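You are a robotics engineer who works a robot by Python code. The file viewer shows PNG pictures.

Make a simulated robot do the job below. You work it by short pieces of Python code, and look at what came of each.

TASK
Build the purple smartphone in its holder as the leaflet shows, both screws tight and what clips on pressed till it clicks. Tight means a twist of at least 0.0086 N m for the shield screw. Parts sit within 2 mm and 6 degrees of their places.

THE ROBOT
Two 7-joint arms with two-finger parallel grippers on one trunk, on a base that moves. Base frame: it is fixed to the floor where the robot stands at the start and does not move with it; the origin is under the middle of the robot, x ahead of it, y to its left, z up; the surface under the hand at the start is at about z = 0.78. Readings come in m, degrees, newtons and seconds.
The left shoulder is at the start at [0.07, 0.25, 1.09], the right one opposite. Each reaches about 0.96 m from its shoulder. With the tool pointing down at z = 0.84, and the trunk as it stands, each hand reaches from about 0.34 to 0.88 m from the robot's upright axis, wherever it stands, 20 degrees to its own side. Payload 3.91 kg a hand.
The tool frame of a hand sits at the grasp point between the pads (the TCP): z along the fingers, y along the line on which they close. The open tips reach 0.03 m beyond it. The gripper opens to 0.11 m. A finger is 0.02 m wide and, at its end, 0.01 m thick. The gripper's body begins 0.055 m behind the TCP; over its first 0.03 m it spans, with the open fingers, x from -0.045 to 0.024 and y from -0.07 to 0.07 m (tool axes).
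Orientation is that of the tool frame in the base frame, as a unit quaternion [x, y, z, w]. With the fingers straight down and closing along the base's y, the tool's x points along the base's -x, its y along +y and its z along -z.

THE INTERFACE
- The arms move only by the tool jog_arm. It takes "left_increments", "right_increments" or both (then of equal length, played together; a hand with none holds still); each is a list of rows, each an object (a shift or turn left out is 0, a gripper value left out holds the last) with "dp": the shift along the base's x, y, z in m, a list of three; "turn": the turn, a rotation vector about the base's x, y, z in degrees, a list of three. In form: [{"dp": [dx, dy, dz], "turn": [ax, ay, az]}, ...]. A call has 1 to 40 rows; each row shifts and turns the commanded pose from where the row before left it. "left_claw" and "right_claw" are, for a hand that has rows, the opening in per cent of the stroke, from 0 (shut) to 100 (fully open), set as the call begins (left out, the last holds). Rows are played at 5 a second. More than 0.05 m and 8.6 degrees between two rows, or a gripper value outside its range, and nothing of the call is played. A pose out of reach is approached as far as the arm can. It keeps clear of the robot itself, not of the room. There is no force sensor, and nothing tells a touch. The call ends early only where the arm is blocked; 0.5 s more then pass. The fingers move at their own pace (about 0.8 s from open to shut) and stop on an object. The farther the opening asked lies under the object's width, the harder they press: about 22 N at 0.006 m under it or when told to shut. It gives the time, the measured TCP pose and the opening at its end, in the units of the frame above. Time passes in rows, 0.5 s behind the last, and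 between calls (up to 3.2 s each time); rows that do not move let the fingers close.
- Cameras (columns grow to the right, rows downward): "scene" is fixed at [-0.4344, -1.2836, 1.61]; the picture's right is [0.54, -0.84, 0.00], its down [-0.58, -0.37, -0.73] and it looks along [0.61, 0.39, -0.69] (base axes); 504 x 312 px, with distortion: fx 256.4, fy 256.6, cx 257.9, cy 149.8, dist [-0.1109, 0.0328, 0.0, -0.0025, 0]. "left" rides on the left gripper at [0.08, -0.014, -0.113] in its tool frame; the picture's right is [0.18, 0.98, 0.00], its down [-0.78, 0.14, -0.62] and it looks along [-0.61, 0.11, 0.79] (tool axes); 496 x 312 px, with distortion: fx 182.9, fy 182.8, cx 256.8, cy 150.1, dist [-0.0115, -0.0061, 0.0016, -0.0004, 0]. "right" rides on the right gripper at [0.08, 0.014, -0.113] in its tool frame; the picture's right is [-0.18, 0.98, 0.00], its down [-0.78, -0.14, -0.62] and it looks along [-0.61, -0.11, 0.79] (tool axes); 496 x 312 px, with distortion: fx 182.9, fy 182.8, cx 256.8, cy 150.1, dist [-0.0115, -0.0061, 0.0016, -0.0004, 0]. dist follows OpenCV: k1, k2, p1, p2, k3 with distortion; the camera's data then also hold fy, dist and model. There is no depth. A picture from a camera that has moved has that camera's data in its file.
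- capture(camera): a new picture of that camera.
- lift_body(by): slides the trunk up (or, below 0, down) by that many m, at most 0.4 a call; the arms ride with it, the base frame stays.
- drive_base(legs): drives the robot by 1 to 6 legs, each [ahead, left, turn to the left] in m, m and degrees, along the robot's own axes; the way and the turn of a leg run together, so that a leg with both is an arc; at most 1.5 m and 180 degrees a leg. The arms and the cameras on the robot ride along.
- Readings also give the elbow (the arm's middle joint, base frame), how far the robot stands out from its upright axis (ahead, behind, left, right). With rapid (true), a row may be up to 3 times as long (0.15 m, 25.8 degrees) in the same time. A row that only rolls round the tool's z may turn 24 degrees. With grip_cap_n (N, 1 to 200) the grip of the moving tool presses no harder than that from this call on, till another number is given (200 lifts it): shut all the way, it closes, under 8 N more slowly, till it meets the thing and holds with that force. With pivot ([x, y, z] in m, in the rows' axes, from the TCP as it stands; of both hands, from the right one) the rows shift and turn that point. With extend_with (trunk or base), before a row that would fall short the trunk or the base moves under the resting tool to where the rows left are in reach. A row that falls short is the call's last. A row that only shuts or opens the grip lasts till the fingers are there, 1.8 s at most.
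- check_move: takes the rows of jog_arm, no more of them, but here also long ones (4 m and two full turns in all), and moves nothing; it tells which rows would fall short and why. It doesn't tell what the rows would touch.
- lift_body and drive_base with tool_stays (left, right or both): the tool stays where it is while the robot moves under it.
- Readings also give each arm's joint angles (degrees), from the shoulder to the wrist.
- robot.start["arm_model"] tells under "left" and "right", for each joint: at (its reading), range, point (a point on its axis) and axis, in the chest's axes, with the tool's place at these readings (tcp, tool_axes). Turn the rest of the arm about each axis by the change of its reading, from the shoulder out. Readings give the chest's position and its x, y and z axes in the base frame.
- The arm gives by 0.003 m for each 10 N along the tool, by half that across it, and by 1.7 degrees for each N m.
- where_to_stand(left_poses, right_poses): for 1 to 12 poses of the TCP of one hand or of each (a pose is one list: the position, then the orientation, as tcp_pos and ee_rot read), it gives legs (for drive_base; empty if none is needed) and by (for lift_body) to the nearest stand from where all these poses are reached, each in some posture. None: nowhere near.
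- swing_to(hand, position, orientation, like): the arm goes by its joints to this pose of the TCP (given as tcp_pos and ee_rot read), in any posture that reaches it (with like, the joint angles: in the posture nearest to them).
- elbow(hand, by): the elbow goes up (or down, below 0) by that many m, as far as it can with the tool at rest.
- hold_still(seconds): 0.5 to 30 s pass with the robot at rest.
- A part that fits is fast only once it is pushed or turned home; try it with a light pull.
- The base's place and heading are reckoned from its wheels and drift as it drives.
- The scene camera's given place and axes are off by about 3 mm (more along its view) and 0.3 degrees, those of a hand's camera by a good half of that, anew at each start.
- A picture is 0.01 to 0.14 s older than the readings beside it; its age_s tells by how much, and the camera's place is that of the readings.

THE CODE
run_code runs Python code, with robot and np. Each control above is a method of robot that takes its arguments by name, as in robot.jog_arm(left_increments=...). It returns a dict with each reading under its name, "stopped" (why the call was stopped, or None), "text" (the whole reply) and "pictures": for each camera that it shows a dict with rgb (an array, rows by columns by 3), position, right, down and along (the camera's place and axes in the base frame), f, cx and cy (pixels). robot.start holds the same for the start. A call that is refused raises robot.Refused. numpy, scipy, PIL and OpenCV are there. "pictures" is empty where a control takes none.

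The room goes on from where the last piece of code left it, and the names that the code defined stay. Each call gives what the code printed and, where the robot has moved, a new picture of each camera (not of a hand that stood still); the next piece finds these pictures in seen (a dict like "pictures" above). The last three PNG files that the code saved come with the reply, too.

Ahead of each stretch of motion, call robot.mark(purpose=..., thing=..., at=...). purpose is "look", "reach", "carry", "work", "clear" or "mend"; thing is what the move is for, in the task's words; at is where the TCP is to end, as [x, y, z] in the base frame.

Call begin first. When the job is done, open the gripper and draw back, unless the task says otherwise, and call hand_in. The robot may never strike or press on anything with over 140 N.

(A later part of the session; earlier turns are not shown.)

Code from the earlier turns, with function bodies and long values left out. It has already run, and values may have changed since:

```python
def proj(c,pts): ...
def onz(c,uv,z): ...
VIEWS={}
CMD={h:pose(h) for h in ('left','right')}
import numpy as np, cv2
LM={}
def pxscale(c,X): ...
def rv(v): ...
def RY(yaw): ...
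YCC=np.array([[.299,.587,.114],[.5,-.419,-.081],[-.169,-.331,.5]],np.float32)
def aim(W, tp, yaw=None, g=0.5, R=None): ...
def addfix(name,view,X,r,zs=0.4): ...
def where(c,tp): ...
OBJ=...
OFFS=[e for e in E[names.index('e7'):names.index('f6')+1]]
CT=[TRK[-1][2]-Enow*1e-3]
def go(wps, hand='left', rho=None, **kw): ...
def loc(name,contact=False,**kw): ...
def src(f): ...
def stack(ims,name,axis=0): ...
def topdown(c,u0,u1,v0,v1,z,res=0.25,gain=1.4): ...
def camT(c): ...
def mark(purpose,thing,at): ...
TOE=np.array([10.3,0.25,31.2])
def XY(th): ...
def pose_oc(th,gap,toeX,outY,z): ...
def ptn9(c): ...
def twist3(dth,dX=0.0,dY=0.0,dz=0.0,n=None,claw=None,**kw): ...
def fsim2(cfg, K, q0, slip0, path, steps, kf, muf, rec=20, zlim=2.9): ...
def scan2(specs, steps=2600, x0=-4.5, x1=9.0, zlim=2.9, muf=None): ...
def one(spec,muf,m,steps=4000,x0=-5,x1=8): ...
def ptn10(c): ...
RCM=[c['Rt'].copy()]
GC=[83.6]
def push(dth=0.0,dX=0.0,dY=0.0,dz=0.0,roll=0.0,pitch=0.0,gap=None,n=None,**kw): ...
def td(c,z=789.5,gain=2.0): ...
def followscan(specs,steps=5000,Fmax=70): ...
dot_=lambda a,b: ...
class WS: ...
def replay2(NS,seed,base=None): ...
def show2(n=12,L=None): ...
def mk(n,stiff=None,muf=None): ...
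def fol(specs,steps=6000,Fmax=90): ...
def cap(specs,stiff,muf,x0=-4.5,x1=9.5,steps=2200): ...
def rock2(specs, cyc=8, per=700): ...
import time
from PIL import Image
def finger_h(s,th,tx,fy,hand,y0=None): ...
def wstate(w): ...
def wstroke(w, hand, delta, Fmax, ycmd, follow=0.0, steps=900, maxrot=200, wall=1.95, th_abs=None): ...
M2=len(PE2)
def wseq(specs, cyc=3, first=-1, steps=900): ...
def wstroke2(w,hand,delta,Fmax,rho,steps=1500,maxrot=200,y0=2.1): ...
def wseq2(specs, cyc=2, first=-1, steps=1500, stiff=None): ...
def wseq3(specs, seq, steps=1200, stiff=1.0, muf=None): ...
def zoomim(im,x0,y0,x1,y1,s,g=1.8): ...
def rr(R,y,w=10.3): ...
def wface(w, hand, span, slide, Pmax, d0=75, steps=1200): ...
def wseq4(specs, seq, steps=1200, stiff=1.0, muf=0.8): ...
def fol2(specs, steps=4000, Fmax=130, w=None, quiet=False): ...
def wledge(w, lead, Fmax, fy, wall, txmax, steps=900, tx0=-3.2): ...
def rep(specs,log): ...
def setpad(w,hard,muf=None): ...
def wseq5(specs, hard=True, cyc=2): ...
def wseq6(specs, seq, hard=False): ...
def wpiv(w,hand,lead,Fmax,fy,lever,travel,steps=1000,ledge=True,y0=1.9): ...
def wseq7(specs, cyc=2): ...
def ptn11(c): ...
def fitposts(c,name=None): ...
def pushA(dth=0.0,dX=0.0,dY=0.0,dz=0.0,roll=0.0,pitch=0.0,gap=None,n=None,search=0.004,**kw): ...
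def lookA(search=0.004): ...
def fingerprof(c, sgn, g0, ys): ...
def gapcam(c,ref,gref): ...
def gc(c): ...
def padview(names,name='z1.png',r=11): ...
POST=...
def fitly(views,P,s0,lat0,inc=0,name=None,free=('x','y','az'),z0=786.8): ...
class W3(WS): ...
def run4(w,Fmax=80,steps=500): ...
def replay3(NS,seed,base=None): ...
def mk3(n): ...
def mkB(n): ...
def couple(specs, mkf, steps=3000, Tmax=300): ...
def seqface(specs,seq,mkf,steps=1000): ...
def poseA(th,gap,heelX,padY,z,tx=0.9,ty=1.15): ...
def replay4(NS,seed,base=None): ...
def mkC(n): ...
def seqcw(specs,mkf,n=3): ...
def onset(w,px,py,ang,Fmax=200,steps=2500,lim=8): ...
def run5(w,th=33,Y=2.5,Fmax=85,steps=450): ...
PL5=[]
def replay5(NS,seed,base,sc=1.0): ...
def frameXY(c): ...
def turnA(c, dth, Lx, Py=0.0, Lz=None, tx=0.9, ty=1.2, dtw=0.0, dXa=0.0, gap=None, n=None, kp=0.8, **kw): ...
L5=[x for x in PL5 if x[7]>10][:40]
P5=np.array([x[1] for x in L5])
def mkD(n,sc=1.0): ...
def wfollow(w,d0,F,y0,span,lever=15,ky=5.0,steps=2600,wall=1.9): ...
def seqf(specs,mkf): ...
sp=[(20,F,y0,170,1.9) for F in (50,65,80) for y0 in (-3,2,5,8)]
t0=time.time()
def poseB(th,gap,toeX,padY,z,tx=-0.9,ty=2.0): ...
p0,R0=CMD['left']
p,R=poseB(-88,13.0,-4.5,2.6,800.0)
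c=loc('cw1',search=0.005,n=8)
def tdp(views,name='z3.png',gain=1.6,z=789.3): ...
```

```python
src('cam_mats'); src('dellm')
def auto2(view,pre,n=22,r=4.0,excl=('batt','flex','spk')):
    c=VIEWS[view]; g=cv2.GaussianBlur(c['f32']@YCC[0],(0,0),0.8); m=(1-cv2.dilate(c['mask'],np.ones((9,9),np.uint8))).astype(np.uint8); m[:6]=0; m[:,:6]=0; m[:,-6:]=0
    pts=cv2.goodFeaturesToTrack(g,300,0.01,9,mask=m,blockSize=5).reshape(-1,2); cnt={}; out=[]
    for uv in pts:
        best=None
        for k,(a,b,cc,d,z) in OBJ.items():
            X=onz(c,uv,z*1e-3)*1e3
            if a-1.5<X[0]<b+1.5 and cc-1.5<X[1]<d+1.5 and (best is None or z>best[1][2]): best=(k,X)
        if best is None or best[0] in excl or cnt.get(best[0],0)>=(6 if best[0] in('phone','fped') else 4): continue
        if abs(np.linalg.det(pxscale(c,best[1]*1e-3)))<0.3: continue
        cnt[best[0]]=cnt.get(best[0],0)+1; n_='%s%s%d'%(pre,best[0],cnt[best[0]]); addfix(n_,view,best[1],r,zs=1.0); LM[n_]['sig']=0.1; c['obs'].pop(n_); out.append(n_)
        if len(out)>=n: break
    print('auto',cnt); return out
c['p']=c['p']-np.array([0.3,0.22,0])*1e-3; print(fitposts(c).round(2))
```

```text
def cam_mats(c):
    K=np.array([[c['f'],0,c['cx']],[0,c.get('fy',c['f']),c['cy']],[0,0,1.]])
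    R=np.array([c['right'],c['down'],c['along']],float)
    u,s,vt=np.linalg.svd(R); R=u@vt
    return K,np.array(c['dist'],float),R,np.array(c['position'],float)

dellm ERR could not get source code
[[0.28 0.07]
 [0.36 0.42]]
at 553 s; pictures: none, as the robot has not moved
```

```python
c['position']=np.array(c['position'])-np.array([0.3,0.22,0])*1e-3; print(fitposts(c).round(2)); CMD['left']=(c['p'].copy(),c['R'].copy())
LMB=auto2('cw1','B'); addfix('Bpost2','cw1',np.r_[POST[:2]+[-0.8,-32.1],792],3.5,zs=1.0); LM['Bpost2']['sig']=0.1; c['obs'].pop('Bpost2',None)
ptn11(c)
p,R=poseB(-88,13.4,-3.8,2.5,787.7); p,R=aim(where(dict(p=p,R=R),TOE),TOE,R=R,g=0.7)
p0=CMD['left'][0]; go([(np.r_[p[:2],p0[2]-0.002],R,0.008),(p+[0,0,0.003],R,0.008),(p,R,0.004)],quiet=True)
c=loc('cw2',search=0.004); ptn11(c); RCM[0]=c['R'].copy(); DR0=(c['p']-c['tcp'])*1e3; GC[0]=13.4
CT[0]=c['p']-np.median(OFFS[-14:],0)*1e-3; tdp([c])
```

```text
[[-0.   -0.1 ]
 [ 0.09  0.22]]
auto {'phone': 4, 'cover': 3, 'shped': 2, 'fped': 5, 'deco': 1}
theta -87.6 | heel X -26.10 toe X -5.50 pad1 Y 1.86 z 798.61 | anchor (692.4,-390.0) z 798.02 north -379.6 gap 0.0134 tilt X -0.58 Y 2.05 q7 -8.6
pose [ 702.75 -391.23  819.31] sd [0.09 0.06 0.11] n 19 rms px 0.28 d_read [ 1.43 -1.98  0.13 -0.03 -0.03  0.36] bad [('ped1', [0.1, -1.0])]
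  act-cmd [0.7  0.51 0.67] deg [0.14 0.38 0.16] yaw 92.29 tool z [ 0.0279  0.0179 -0.9995] TIP [ 703.59 -390.69  789.33]
  off-mean [-2.3   0.8   0.58]
theta -87.7 | heel X -24.99 toe X -4.39 pad1 Y 3.07 z 788.31 | anchor (693.7,-391.1) z 787.84 north -380.6 gap 0.0134 tilt X -0.96 Y 1.64 q7 -9.1
at 554 s; pictures: scene, left, z3.png
```

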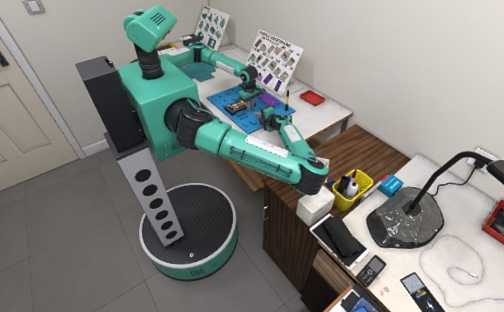

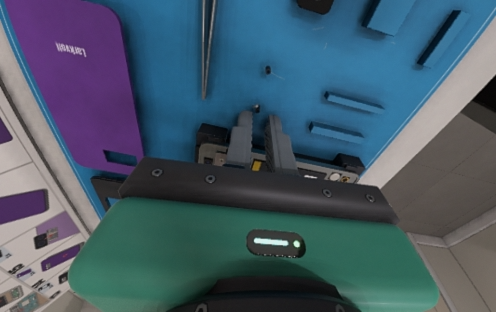

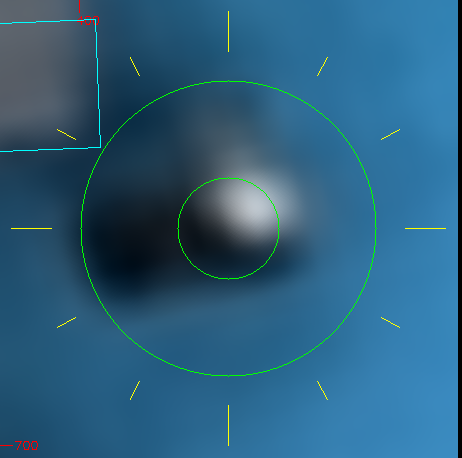

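```python
c=pushA(dX=3.0,dY=-0.5,dz=-0.7,n=2)
```

```text
theta -87.7 | heel X -22.38 toe X -1.78 pad1 Y 2.11 z 788.08 | anchor (692.8,-393.7) z 787.64 north -383.3 gap 0.0134 tilt X -1.10 Y 1.54 q7 -8.8
  held: twist 0.01 roll 0.09 pitch -0.14 | lag X 0.3 Y 0.4 z -0.5 | grip 0 dread [-0.8  0.6 -0.6] yaw vs read 0.32 n 19 None
at 554 s; pictures: scene
```

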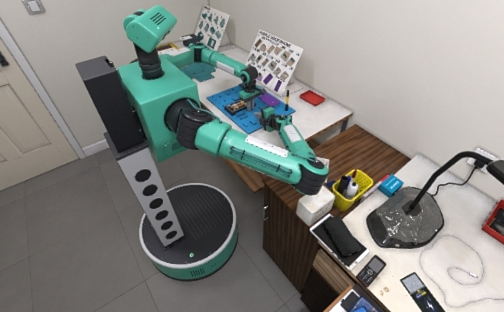

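```python
c=pushA(dX=0.8,dY=0.3,dz=-0.5)
c=pushA(dz=-15.3,dX=-1.0,dY=-0.6,roll=0.7,pitch=0.7,n=5); tdp([c])
```

```text
theta -87.7 | heel X -21.97 toe X -1.37 pad1 Y 2.35 z 787.87 | anchor (693.2,-394.1) z 787.42 north -383.7 gap 0.0133 tilt X -1.08 Y 1.59 q7 -8.9
  held: twist 0.02 roll 0.05 pitch -0.12 | lag X 0.7 Y 0.4 z -0.8 | grip 0 dread [-0.8  0.6 -0.8] yaw vs read 0.31 n 21 None
theta -87.9 | heel X -21.82 toe X -1.22 pad1 Y 2.38 z 787.65 | anchor (693.2,-394.2) z 787.05 north -383.8 gap 0.0134 tilt X -1.17 Y 2.10 q7 -9.1
  held: twist 0.19 roll 0.24 pitch 0.49 | lag X -0.5 Y 0.1 z -15.8 | grip 0 dread [-0.1  0.9 -0.3] yaw vs read 0.40 n 20 None
at 556 s; pictures: scene, z3.png
```

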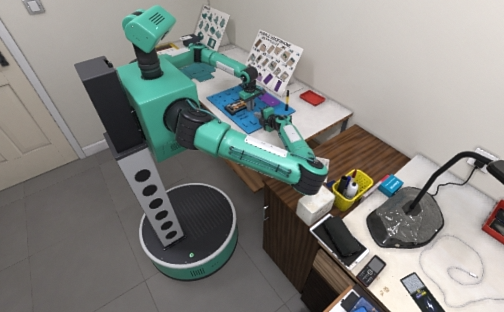

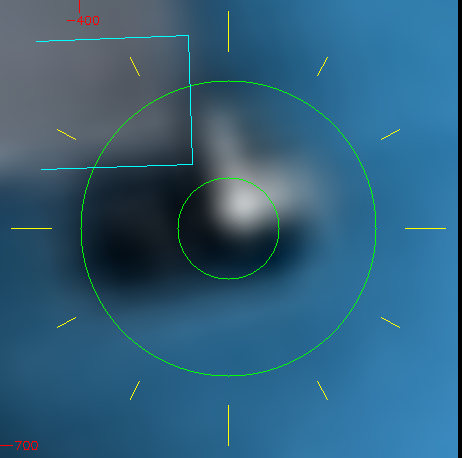

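```python
c=turnA(c,-11,4.0,Py=0.5,tx=-1.0,ty=1.7,dtw=-1.7,dXa=3.0); tdp([c])
```

```text
theta -99.2 | heel X -19.00 toe X 1.60 pad1 Y 2.44 z 787.53 | anchor (695.1,-394.4) z 786.89 north -382.7 gap 0.0135 tilt X -0.90 Y 2.20 q7 -20.3
  held: twist -1.20 roll -0.18 pitch 0.17 | lag X 3.3 Y -0.5 z -15.6 | grip -0 dread [ 0.2  0.9 -0.4] yaw vs read 0.26 n 24 None
at 558 s; pictures: scene, left, z3.png
```

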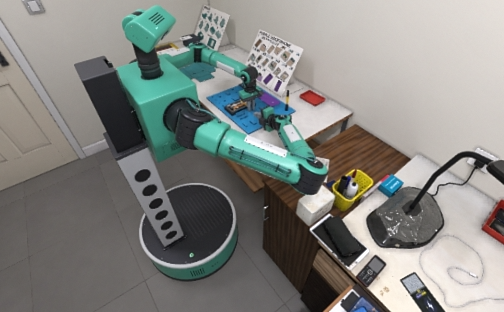

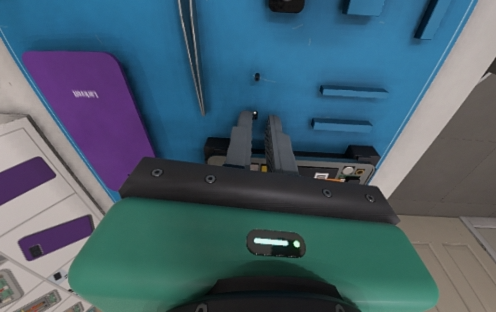

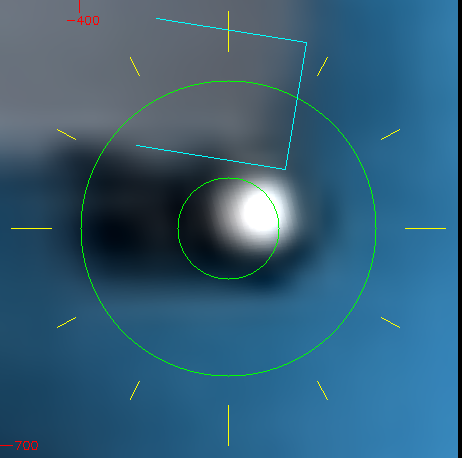

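```python
c=turnA(c,-11,4.5,Py=1.2,tx=-1.0,ty=1.8,dtw=-0.5,dXa=1.0,kp=0.5); tdp([c])
```

```text
theta -110.2 | heel X -18.38 toe X 2.22 pad1 Y 2.31 z 787.43 | anchor (697.9,-393.0) z 786.89 north -380.6 gap 0.0126 tilt X -1.02 Y 1.98 q7 -31.7
  held: twist -1.68 roll -0.16 pitch -0.02 | lag X 4.0 Y -0.4 z -15.6 | grip 3 dread [-0.5  0.2 -1.5] yaw vs read 0.42 n 21 None
at 559 s; pictures: scene, left, z3.png
```

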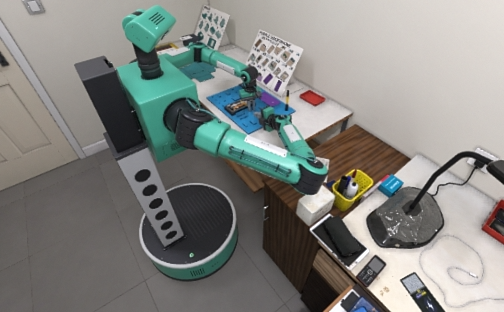

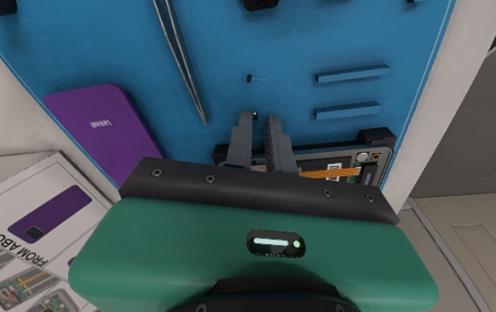

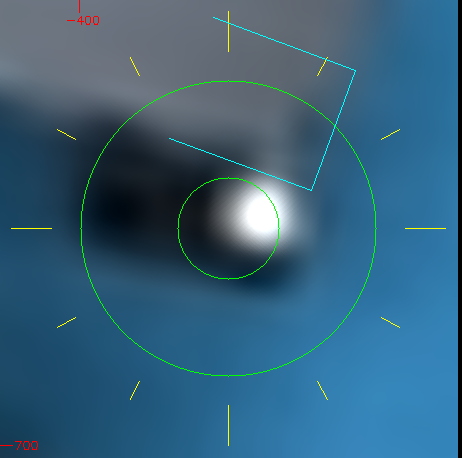

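```python
c=turnA(c,-12,4.5,Py=1.5,tx=-1.0,ty=1.8,dXa=0.3,kp=0.5); tdp([c])
```

```text
theta -122.7 | heel X -18.62 toe X 1.98 pad1 Y 2.60 z 786.68 | anchor (701.3,-391.3) z 786.27 north -378.5 gap 0.0124 tilt X -1.20 Y 1.53 q7 -44.0
  held: twist -1.26 roll 0.19 pitch -0.26 | lag X 4.4 Y -0.4 z -14.9 | grip 4 dread [-0.9 -0.3 -1.8] yaw vs read 0.13 n 21 None
at 560 s; pictures: scene, left, z3.png
```

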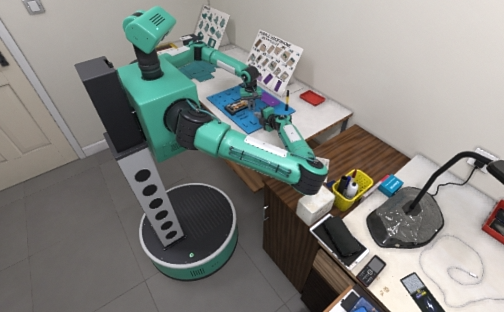

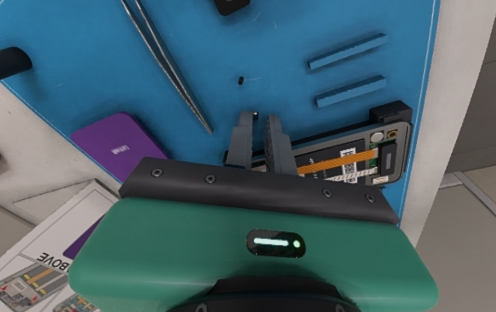

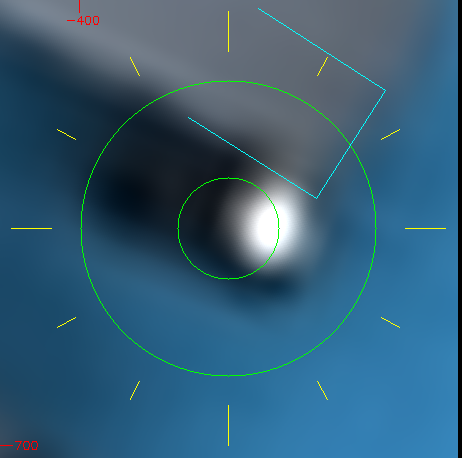

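```python
c=turnA(c,-12,5.5,Py=2.8,Lz=-16.5,tx=-1.0,ty=1.8,dXa=0.2,dtw=-0.3,kp=0.5); tdp([c])
```

```text
theta -135.8 | heel X -17.83 toe X 2.77 pad1 Y 5.01 z 786.68 | anchor (704.5,-391.2) z 786.22 north -378.8 gap 0.0142 tilt X -1.05 Y 1.53 q7 -57.4
  held: twist -0.46 roll 0.34 pitch -0.31 | lag X 4.8 Y -0.2 z -16.5 | grip -3 dread [-0.6  2.  -2.1] yaw vs read 0.03 n 22 None
at 565 s; pictures: scene, left, z3.png
```

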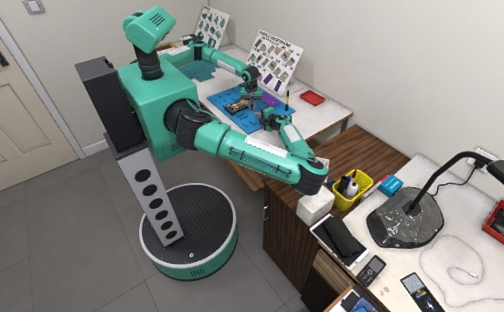

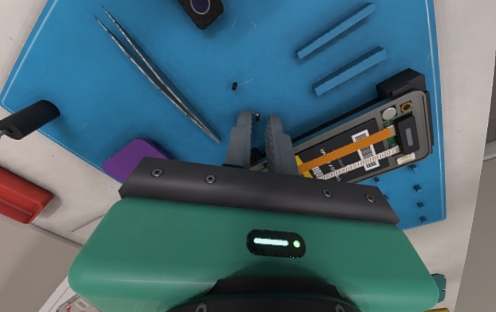

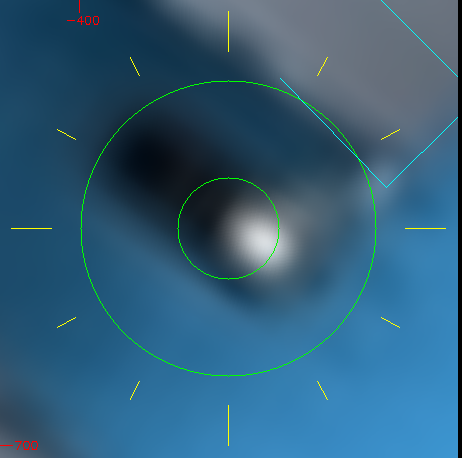

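```python
SIDE=[1]
def ptn11(c):
    R=c['R']; X=R[:,0]*[1,1,0]; X/=np.linalg.norm(X); Y=np.array([-X[1],X[0],0]); g=c['gap']*500; s=SIDE[0]
    a=where(c,[0,0.25-s*g,31.2]); f2=where(c,[0,0.25+s*(g+3),31.2]); nn=max(where(c,[x,0.25+k*(g+10),31.2])[1] for x in (-10.7,9.3) for k in (1,-1)); e=a-POST
    print('theta %.1f | heel X %.2f toe X %.2f pad Y %.2f z %.2f | anchor (%.1f,%.1f) z %.2f north %.1f'%(np.degrees(np.arctan2(X[1],X[0])),e@X-10.3,e@X+10.3,s*(e@Y),a[2],f2[0],f2[1],f2[2],nn),'gap',c['gap'],'tilt X %.2f Y %.2f'%(np.degrees(R[:,2]@X),np.degrees(R[:,2]@Y)),'q7',c['q'][6])
def poseC(th,gap,toeX,padY,z,tx=-0.9,ty=-1.5):
    X,Y=XY(th); R=rv(ty*X-tx*Y)@RY(th+180); W=POST+(toeX-10.3)*X-padY*Y; W[2]=z
    return (W-R@np.array([0,0.25+gap/2,31.2]))*1e-3,R
c=pushA(dz=16.5,dX=-6.5,dth=1.5,pitch=0.3,roll=-0.3,n=5)
p0,R0=CMD['left']; p,R=poseC(-66,12.6,-4.0,2.6,800.5); mark('mend','the wedged shield screw',p-[0,0,0.012])
pm,Rm=poseB(-100,13,-4,4,801.5,ty=0.3)
go([(p0+[0,0,0.013],R0,0.01),(pm,Rm),(p,R)],quiet=True); SIDE[0]=-1
c=loc('cx1',search=0.005,n=8); ptn11(c); print(fitposts(c).round(2)); tdp([c])
```

```text
theta -135.6 | heel X -17.75 toe X 2.85 pad Y 4.89 z 786.98 | anchor (704.7,-391.6) z 786.49 north -379.2 gap 0.0136 tilt X -0.98 Y 1.68 q7 -57.0
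  held: twist 0.86 roll -0.12 pitch 0.05 | lag X -1.8 Y -0.3 z -0.3 | grip -1 dread [-0.4  2.1 -2.1] yaw vs read 0.10 n 22 None
pose [ 706.81 -388.17  831.04] sd [0.16 0.13 0.23] n 15 rms px 0.44 d_read [ 1.19 -2.02 -0.58  0.05  0.12  0.44] bad [('ped1', [1.1, -0.0]), ('Bfped3', [0.9, 0.5]), ('Bfped5', [0.9, 0.7])]
  act-cmd [ 0.49  2.49 -0.47] deg [ 0.24 -0.16  1.09] yaw 115.08 tool z [-0.0275  0.0073 -0.9996] TIP [ 705.99 -387.95  801.06]
  off-mean [-0.58  1.04 -0.2 ]
theta -64.9 | heel X -26.63 toe X -6.03 pad Y 0.91 z 800.00 | anchor (714.3,-384.0) z 799.65 north -371.4 gap 0.013 tilt X -1.05 Y -1.25 q7 11.5
[[-0.11  0.34]
 [-0.16  0.4 ]]
at 569 s; pictures: scene, left, z3.png
```

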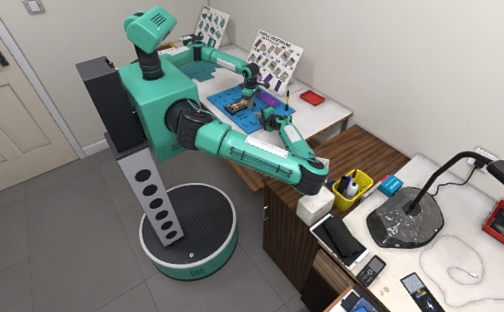

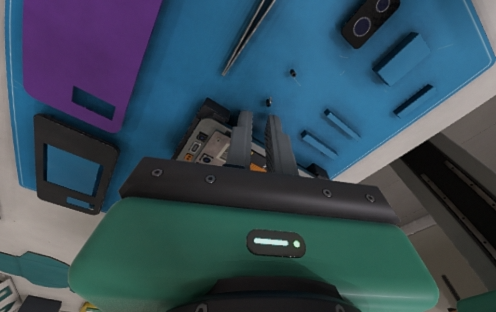

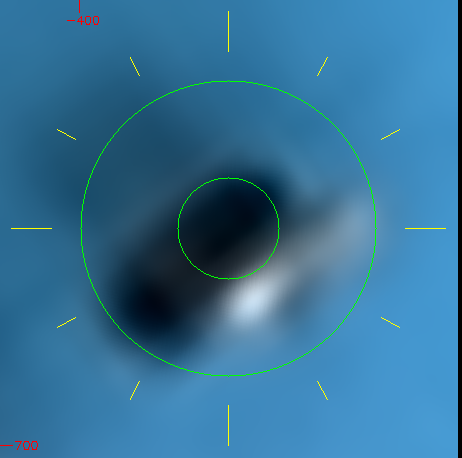

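```python
d=np.array([-0.13,0.35,0])*1e-3; c['p']=c['p']-d; c['position']=np.array(c['position'])-d; CMD['left']=(c['p'].copy(),c['R'].copy()); ptn11(c)
LMC=auto2('cx1','C')
for s0,l0 in ((-68,1.4),(-58,2.2),(-75,1.2)): q=fitly([c],POST,s0,l0,name='z1.png')
Image.fromarray(zoomim(c['f32'],215,80,315,160,14,g=1.9)).save('z2.png'); tdp([c,VIEWS[sorted([k for k in VIEWS if k.startswith('an_')],key=lambda k:int(k[3:]))[-1]]])
```

```text
theta -64.9 | heel X -26.26 toe X -5.66 pad Y 0.94 z 800.00 | anchor (714.5,-384.4) z 799.65 north -371.7 gap 0.013 tilt X -1.05 Y -1.25 q7 11.5
auto {'fped': 5, 'shped': 3, 'phone': 3, 'mid': 1, 'cover': 4, 'shield': 2, 'deco': 4}
az -74 lateral 1.00 axial(underside) 1.72 inc 0 z0 786.80 {}
az -60 lateral 2.09 axial(underside) 1.21 inc 0 z0 786.80 {}
az -83 lateral 0.68 axial(underside) 1.68 inc 0 z0 786.80 {}
at 569 s; pictures: z1.png, z2.png, z3.png
```

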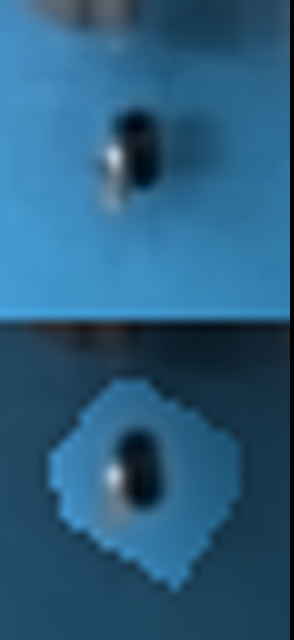

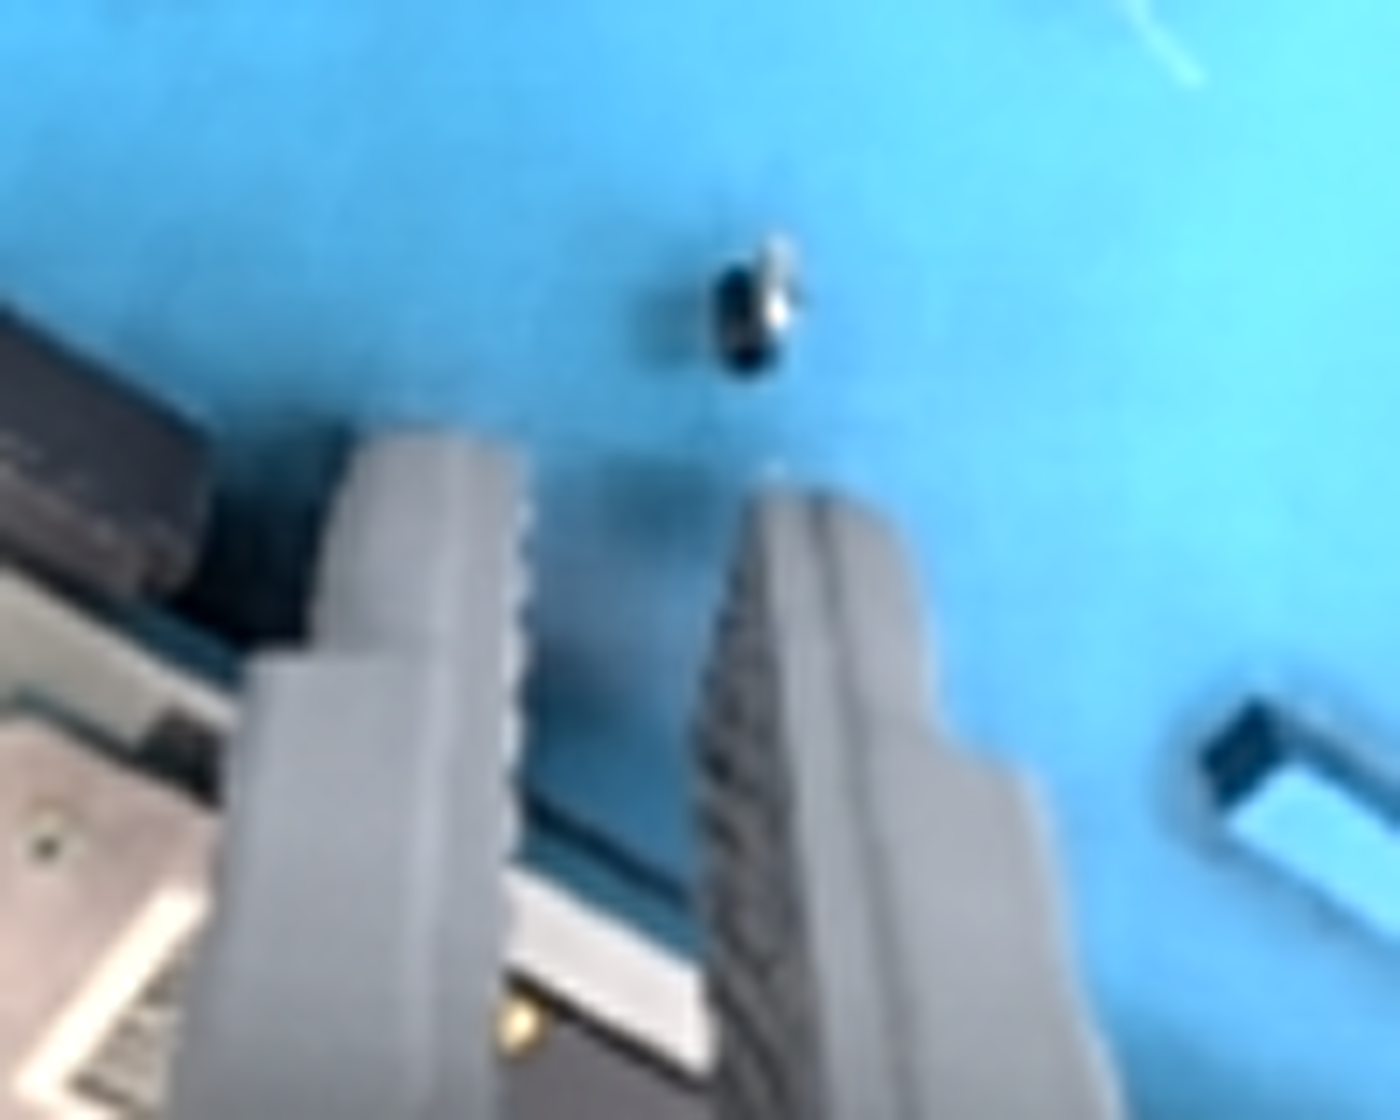

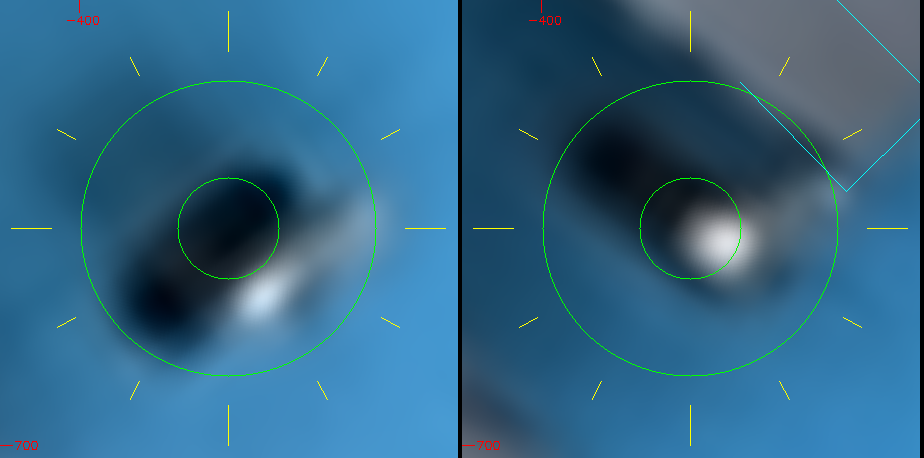

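```python
import time, inspect
from PIL import Image, ImageDraw
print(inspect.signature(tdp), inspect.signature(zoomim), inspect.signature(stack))
v_=VIEWS['cx1']; print(v_.keys())
def pcrop(name,P3,half=22,s=10):
    v=VIEWS[name]; 
    return v
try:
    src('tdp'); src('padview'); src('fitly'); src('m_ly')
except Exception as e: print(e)
for k in ['R39','R40','R41','R42','R53','R54','R55','R56','R57']:
    print(k, type(VIEWS[k]), list(VIEWS[k].keys()) if isinstance(VIEWS[k],dict) else '')
```

```text
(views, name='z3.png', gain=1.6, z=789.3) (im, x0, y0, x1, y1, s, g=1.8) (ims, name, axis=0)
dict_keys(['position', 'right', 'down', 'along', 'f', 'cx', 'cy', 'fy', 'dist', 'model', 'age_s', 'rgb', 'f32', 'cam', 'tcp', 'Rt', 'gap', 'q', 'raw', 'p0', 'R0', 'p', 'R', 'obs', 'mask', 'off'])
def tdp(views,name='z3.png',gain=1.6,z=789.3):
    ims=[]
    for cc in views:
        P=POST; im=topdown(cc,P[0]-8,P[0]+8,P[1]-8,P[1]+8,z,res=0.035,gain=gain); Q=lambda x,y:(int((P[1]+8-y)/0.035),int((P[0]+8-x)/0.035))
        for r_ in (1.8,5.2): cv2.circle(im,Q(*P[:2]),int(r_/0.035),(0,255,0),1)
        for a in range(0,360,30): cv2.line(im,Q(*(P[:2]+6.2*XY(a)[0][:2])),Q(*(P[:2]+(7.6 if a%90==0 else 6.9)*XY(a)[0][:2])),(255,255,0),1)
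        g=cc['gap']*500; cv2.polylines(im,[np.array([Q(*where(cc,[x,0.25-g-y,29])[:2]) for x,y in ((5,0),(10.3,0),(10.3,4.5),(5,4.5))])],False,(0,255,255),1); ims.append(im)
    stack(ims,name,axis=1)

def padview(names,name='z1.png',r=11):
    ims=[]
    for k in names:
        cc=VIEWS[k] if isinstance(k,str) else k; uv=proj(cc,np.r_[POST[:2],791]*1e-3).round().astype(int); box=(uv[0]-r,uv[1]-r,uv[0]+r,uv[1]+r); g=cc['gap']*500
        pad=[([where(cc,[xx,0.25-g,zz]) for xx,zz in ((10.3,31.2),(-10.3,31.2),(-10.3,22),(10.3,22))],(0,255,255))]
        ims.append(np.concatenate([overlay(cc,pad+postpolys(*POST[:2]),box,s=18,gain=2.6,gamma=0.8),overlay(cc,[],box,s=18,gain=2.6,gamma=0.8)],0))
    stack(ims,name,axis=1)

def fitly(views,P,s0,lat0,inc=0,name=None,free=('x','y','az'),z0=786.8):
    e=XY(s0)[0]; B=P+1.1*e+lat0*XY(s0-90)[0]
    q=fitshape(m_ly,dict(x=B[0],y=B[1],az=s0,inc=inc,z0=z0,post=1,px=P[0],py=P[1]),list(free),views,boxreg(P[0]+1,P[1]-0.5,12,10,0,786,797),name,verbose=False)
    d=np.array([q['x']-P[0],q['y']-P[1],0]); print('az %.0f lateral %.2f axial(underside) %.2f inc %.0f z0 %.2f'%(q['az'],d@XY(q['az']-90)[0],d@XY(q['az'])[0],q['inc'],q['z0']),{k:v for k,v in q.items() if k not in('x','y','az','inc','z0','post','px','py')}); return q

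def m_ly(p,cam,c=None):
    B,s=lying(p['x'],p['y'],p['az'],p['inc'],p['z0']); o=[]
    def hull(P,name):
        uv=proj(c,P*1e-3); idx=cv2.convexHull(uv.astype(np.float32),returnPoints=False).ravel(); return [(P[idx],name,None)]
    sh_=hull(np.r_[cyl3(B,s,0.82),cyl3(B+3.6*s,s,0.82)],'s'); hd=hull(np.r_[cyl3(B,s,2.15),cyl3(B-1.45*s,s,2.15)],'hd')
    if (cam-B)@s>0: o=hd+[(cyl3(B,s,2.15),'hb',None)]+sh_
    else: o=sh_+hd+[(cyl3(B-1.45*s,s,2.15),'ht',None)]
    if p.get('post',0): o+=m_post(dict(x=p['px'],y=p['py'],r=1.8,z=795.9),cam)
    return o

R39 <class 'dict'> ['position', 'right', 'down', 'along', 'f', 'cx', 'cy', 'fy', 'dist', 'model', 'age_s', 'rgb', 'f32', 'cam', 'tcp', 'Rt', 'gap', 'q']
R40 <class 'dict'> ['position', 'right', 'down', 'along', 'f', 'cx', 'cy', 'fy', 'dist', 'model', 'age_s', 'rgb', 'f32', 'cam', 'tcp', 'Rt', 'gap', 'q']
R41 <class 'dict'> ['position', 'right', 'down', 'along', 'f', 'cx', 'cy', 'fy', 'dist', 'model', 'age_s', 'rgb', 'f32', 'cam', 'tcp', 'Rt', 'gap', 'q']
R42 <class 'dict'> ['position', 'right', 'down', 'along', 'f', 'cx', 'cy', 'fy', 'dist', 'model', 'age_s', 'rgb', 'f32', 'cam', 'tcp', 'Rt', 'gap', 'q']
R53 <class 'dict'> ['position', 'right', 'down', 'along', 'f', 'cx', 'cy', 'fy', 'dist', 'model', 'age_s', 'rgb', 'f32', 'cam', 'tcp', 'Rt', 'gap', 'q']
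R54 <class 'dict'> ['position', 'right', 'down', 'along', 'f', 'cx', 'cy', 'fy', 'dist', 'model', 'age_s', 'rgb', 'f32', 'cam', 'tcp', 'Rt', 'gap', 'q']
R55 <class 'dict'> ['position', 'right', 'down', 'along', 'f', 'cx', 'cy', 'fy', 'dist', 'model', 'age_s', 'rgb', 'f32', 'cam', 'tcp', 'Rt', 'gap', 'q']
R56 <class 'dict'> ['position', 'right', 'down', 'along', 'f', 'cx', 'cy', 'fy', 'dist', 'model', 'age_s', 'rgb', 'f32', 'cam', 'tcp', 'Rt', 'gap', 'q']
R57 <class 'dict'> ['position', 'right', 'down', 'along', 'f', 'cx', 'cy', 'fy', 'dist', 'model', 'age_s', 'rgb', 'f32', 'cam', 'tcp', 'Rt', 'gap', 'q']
at 569 s; pictures: none, as the robot has not moved
```

```python
def rc(k,P3=None,r=22,s=7):
    v=VIEWS[k]
    P3=np.r_[707.2,-404.8,791] if P3 is None else P3
    cc=v if 'p' in v else None
    try:
        uv=proj(v,P3*1e-3)
    except Exception as e:
        vv=dict(v); p,R=camT(v); vv['p']=p; vv['R']=R; uv=proj(vv,P3*1e-3)
    uv=np.round(uv).astype(int).ravel()
    im=v['rgb'][max(uv[1]-r,0):uv[1]+r,max(uv[0]-r,0):uv[0]+r]
    im=cv2.resize(im,(2*r*s,2*r*s),interpolation=cv2.INTER_CUBIC)
    im=np.clip(255*(im/255.)**0.8*1.6,0,255).astype(np.uint8).copy()
    cv2.putText(im,k,(5,20),0,0.7,(0,255,0),2); return im
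ks=['Lb1','nd5','pe1','pe3','lv1','lv2','lv3','lv4','lv5','lw1','lw2','ph1','ph5','ph9','wg1','wg2','wg3','wg4','tw1','tw2','tw9','rt1','an1','cx1']
ims=[]
for k in ks:
    try: ims.append(rc(k))
    except Exception as e: print(k,e); ims.append(np.zeros((308,308,3),np.uint8))
Image.fromarray(np.concatenate([np.concatenate(ims[i:i+6],1) for i in range(0,24,6)],0)).save('z1.png')
tdp([VIEWS['an9'],VIEWS['cw1'],VIEWS['cx1']],'z3.png')
for k in ks:
    v=VIEWS[k]; 
    try: print(k,np.round(where(v,[0,0.25,31.2]),1),round(v['gap']*1e3,1),np.round(v['R'][:,2],2))
    except Exception as e: print(k,e)
```

```text
Lb1 'p'
nd5 [ 709.4 -415.4  789. ] 10.0 [ 0.   -0.01 -1.  ]
pe1 [ 719.6 -399.4  798.6] 10.1 [-0.01  0.   -1.  ]
pe3 [ 720.8 -397.2  787. ] 1.3 [ 0.  0. -1.]
lv1 [ 721.1 -391.4  801.5] 37.0 [ 0.   -0.01 -1.  ]
lv2 [ 717.8 -392.1  786.9] 21.1 [-0.  0. -1.]
lv3 [ 721.5 -390.7  788. ] 11.2 [-0. -0. -1.]
lv4 [ 712.8 -392.4  786.9] 11.2 [-0. -0. -1.]
lv5 [ 712.8 -392.4  786.9] 11.2 [-0. -0. -1.]
lw1 [ 729.6 -387.3  801.9] 57.8 [ 0. -0. -1.]
lw2 [ 731.1 -387.1  787. ] 51.3 [ 0.  0. -1.]
ph1 [ 720.4 -400.6  796.9] 6.5 [-0. -0. -1.]
ph5 [ 719.5 -400.4  786.7] 6.0 [-0. -0. -1.]
ph9 [ 725.4 -399.4  792.2] 6.1 [-0.01 -0.   -1.  ]
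wg1 [ 705.3 -391.8  799.5] 8.2 [-0.  0. -1.]
wg2 [ 705.3 -392.3  786.8] 0.2 [-0.  0. -1.]
wg3 [ 704.4 -392.6  786.7] 0.3 [ 0.    0.01 -1.  ]
wg4 [ 704.3 -392.6  786.7] 0.3 [-0.    0.01 -1.  ]
tw1 [ 705.7 -416.5  799.9] 21.5 [ 0.  0. -1.]
tw2 [ 705.3 -417.7  787. ] 21.5 [ 0.  0. -1.]
tw9 [ 704.6 -415.5  800.9] 24.0 [ 0. -0. -1.]
rt1 [ 683.4 -415.2  800.5] 49.9 [-0.  0. -1.]
an1 [ 691.5 -406.6  800.1] 21.6 [-0. -0. -1.]
cx1 [ 705.9 -388.4  799.9] 13.0 [-0.03  0.01 -1.  ]
at 569 s; pictures: z1.png, z3.png
```

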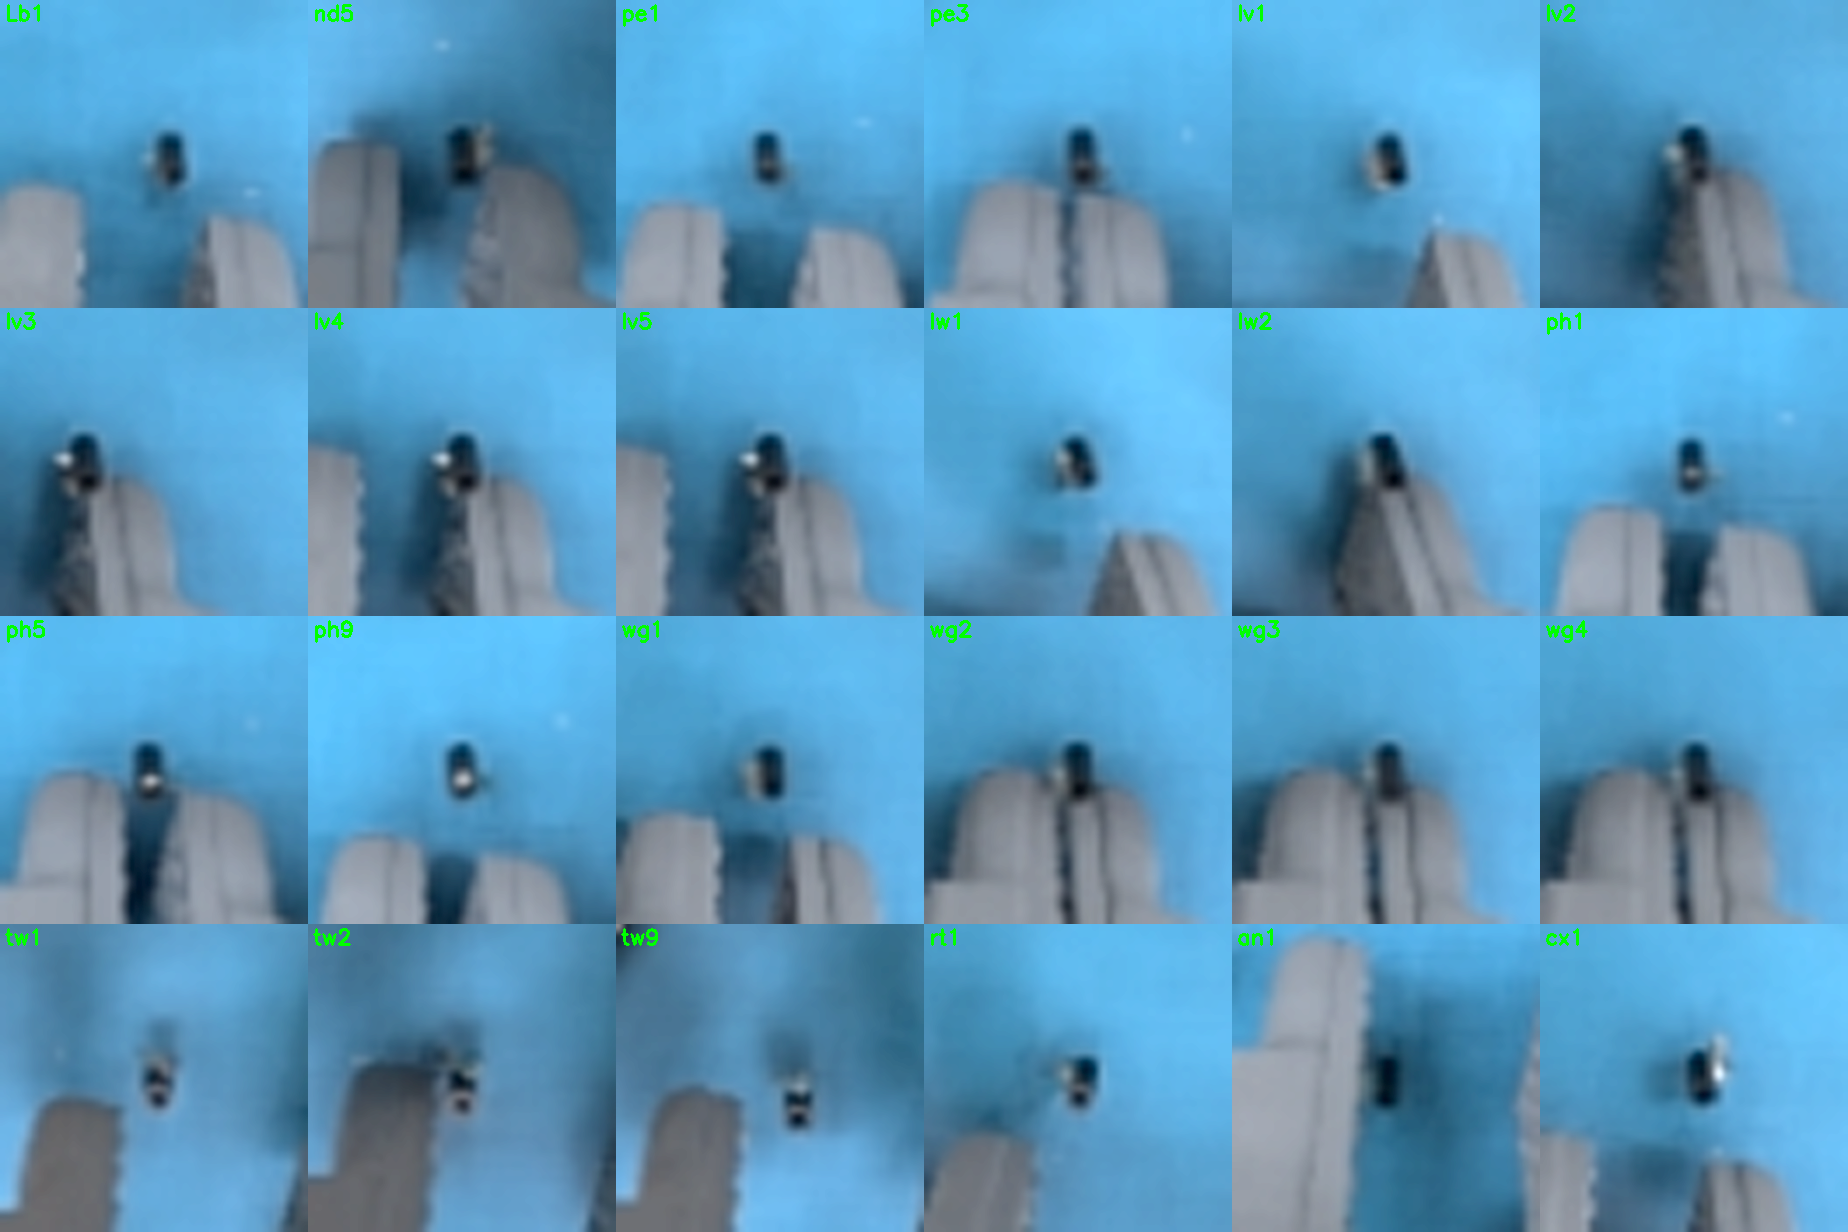

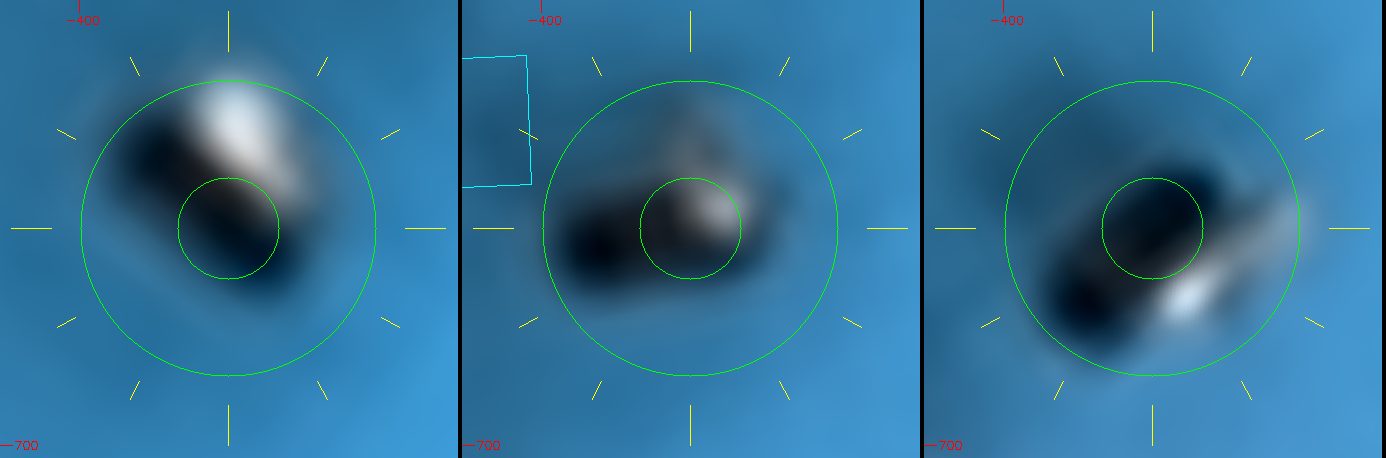

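```python
import mujoco as mj, os
print(os.cpu_count())
from scipy.spatial.transform import Rotation as Rot_
def toy(N=8,rin=0.95,rout=1.8,wid='out',ht=1.3,shank='cylinder',head='cyl',K=30.,Kp=30.,mu=0.6,mup=1.0,ns=0,mccd=1,imp=10,mumat=0.9,ph=0.,L=3.6,fin=(5,5,10),kf=(2.5,2.5,3.3),irad=2.0):
    mm=1e-3; m=5e-4; tau=0.004
    dimp=lambda K:1-m/(K*1e3*tau**2)
    hw={'out':rout,'mid':(rin+rout)/2*1.05,'in':rin*1.05}[wid]*np.tan(np.pi/N)
    B=''; prs=''
    sg=['hd','sk']
    if head=='cyl': HG=f'<geom name="hd" type="cylinder" size="{2.15*mm} {ht/2*mm}"/>'
    else:
        tb=0.45*ht; HG=f'<geom name="hd" type="cylinder" size="{2.15*mm} {tb/2*mm}" pos="0 0 {(ht-tb)/2*mm}"/>'
        for i,(a,b) in enumerate(((1,1),(1,-1),(-1,1),(-1,-1))):
            HG+=f'<geom name="q{i}" type="box" size="{0.62*mm} {0.62*mm} {(ht-tb)/2*mm}" pos="{a*0.92*mm} {b*0.92*mm} {-tb/2*mm}"/>'; sg.append(f'q{i}')
    SK=f'<geom name="sk" type="cylinder" size="{0.825*mm} {L/2*mm}" pos="0 0 {(ht+L)/2*mm}"/>' if shank=='cylinder' else f'<geom name="sk" type="capsule" size="{0.825*mm} {(L-0.825)/2*mm}" pos="0 0 {(ht+L-0.825)/2*mm}"/>'
    def pr(a,b,K,mu): d=dimp(K); return f'<pair geom1="{a}" geom2="{b}" condim="3" friction="{mu} {mu} 0.001 0.0001 0.0001" solref="{tau} 1" solimp="{d} {d} 0.0001"/>'
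    for i in range(N):
        a=2*np.pi*i/N+np.radians(ph); r=(rin+rout)/2
        B+=f'<geom name="b{i}" type="box" size="{(rout-rin)/2*mm} {hw*mm} {4.55*mm}" pos="{r*np.cos(a)*mm} {r*np.sin(a)*mm} {4.55*mm}" euler="0 0 {a}"/>'
        for g in sg: prs+=pr(f'b{i}',g,K,mu)
        prs+=f'<pair geom1="b{i}" geom2="f" condim="3" friction="{mup} {mup} 0.001 0.0001 0.0001" solref="0.004 1" solimp="0.95 0.95 0.0001"/>'
    for g in sg: prs+=pr('mat',g,K,mumat)+pr('f',g,Kp,mup)
    prs+=f'<pair geom1="mat" geom2="f" condim="1" solref="0.004 1" solimp="0.95 0.95 0.0001"/>'
    I=m*(irad*mm)**2
    xml=f'''<mujoco><compiler angle="radian"/><option timestep="0.002" integrator="implicitfast" cone="elliptic" impratio="{imp}" noslip_iterations="{ns}"><flag multiccd="{'enable' if mccd else 'disable'}"/></option>
    <default><geom contype="0" conaffinity="0"/></default>
    <worldbody><geom name="mat" type="box" size="0.1 0.1 0.0034" pos="0 0 -0.0034"/>{B}
    <body name="s" pos="0 0 0.03"><freejoint/><inertial pos="0 0 0.0005" mass="{m}" diaginertia="{I} {I} {I}"/>{HG}{SK}</body>
    <body name="fb" mocap="true" pos="0 0 0.1"><body name="f" gravcomp="1"><inertial pos="0 0 0" mass="1" diaginertia="1e-3 1e-3 1e-3"/>
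    <joint type="slide" axis="1 0 0" damping="150"/><joint type="slide" axis="0 1 0" damping="150"/><joint type="slide" axis="0 0 1" damping="150"/>
    <geom name="f" type="box" size="{fin[0]*mm} {fin[1]*mm} {fin[2]*mm}" pos="{-fin[0]*mm} {-fin[1]*mm} {fin[2]*mm}"/></body></body>
    </worldbody><contact>{prs}</contact></mujoco>'''
    M_=mj.MjModel.from_xml_string(xml); return M_,mj.MjData(M_)
def tset(M_,D,az,lat,alo,tilt=0,z=2.15,spin=0):
    mj.mj_resetData(M_,D); a=np.radians(az); e=np.array([np.cos(a),np.sin(a),0]); l=np.array([np.sin(a),-np.cos(a),0])
    D.qpos[:3]=(alo*e+lat*l+[0,0,z])*1e-3
    q=(Rot_.from_euler('z',az,degrees=True)*Rot_.from_euler('y',90-tilt,degrees=True)*Rot_.from_euler('z',spin,degrees=True)).as_quat(); D.qpos[3:7]=q[[3,0,1,2]]
def tget(M_,D):
    p=D.qpos[:3]*1e3; e=Rot_.from_quat(D.qpos[3:7][[1,2,3,0]]).apply([0,0,1]); a=np.arctan2(e[1],e[0])
    pen=max([0]+[-D.contact.dist[i]*1e3 for i in range(D.ncon) if 1<=min(D.contact.geom[i])<=M_.ngeom-8+5 and M_.geom(min(D.contact.geom[i])).name[0]=='b'])
    return np.array([np.degrees(a),p[0]*np.sin(a)-p[1]*np.cos(a),p[0]*np.cos(a)+p[1]*np.sin(a),np.degrees(np.arcsin(e[2])),p[2],pen])
rng=np.random.default_rng(0)
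t0=time.time()
for N_ in (6,8,12):
  for ns in (0,5):
    for mc in (0,1):
        M_,D=toy(N=N_,ns=ns,mccd=mc); R_=[]
        for i in range(40):
            tset(M_,D,rng.uniform(0,360/N_),rng.uniform(1.1,2.2),rng.uniform(0.3,1.3)); mj.mj_step(M_,D,500); R_.append(tget(M_,D))
        R_=np.array(R_); j=R_[:,5]>0.1
        print(N_,ns,mc,'jam',j.sum(), np.round(R_[j][:4],1).tolist())
print(time.time()-t0)
```

```text
2
6 0 0 jam 0 []
6 0 1 jam 1 [[154.7, -0.1, -3.7, 0.5, 2.2, 1.3]]
6 5 0 jam 2 [[-58.3, 0.6, 1.2, -60.1, 2.3, 2.4], [169.8, -0.3, -3.1, 2.7, 3.5, 1.3]]
6 5 1 jam 2 [[150.5, 0.5, -3.0, -3.0, 2.2, 1.8], [180.0, -0.4, -2.4, -0.0, 2.2, 0.9]]
8 0 0 jam 1 [[142.5, 0.3, -4.1, 22.5, 2.2, 1.2]]
8 0 1 jam 0 []
8 5 0 jam 0 []
8 5 1 jam 0 []
12 0 0 jam 1 [[161.2, 0.1, -3.9, -0.3, 2.7, 1.1]]
12 0 1 jam 0 []
12 5 0 jam 0 []
12 5 1 jam 1 [[-173.8, 0.1, -4.1, -0.2, 2.2, 1.1]]
2.456047296524048
at 569 s; pictures: none, as the robot has not moved
```

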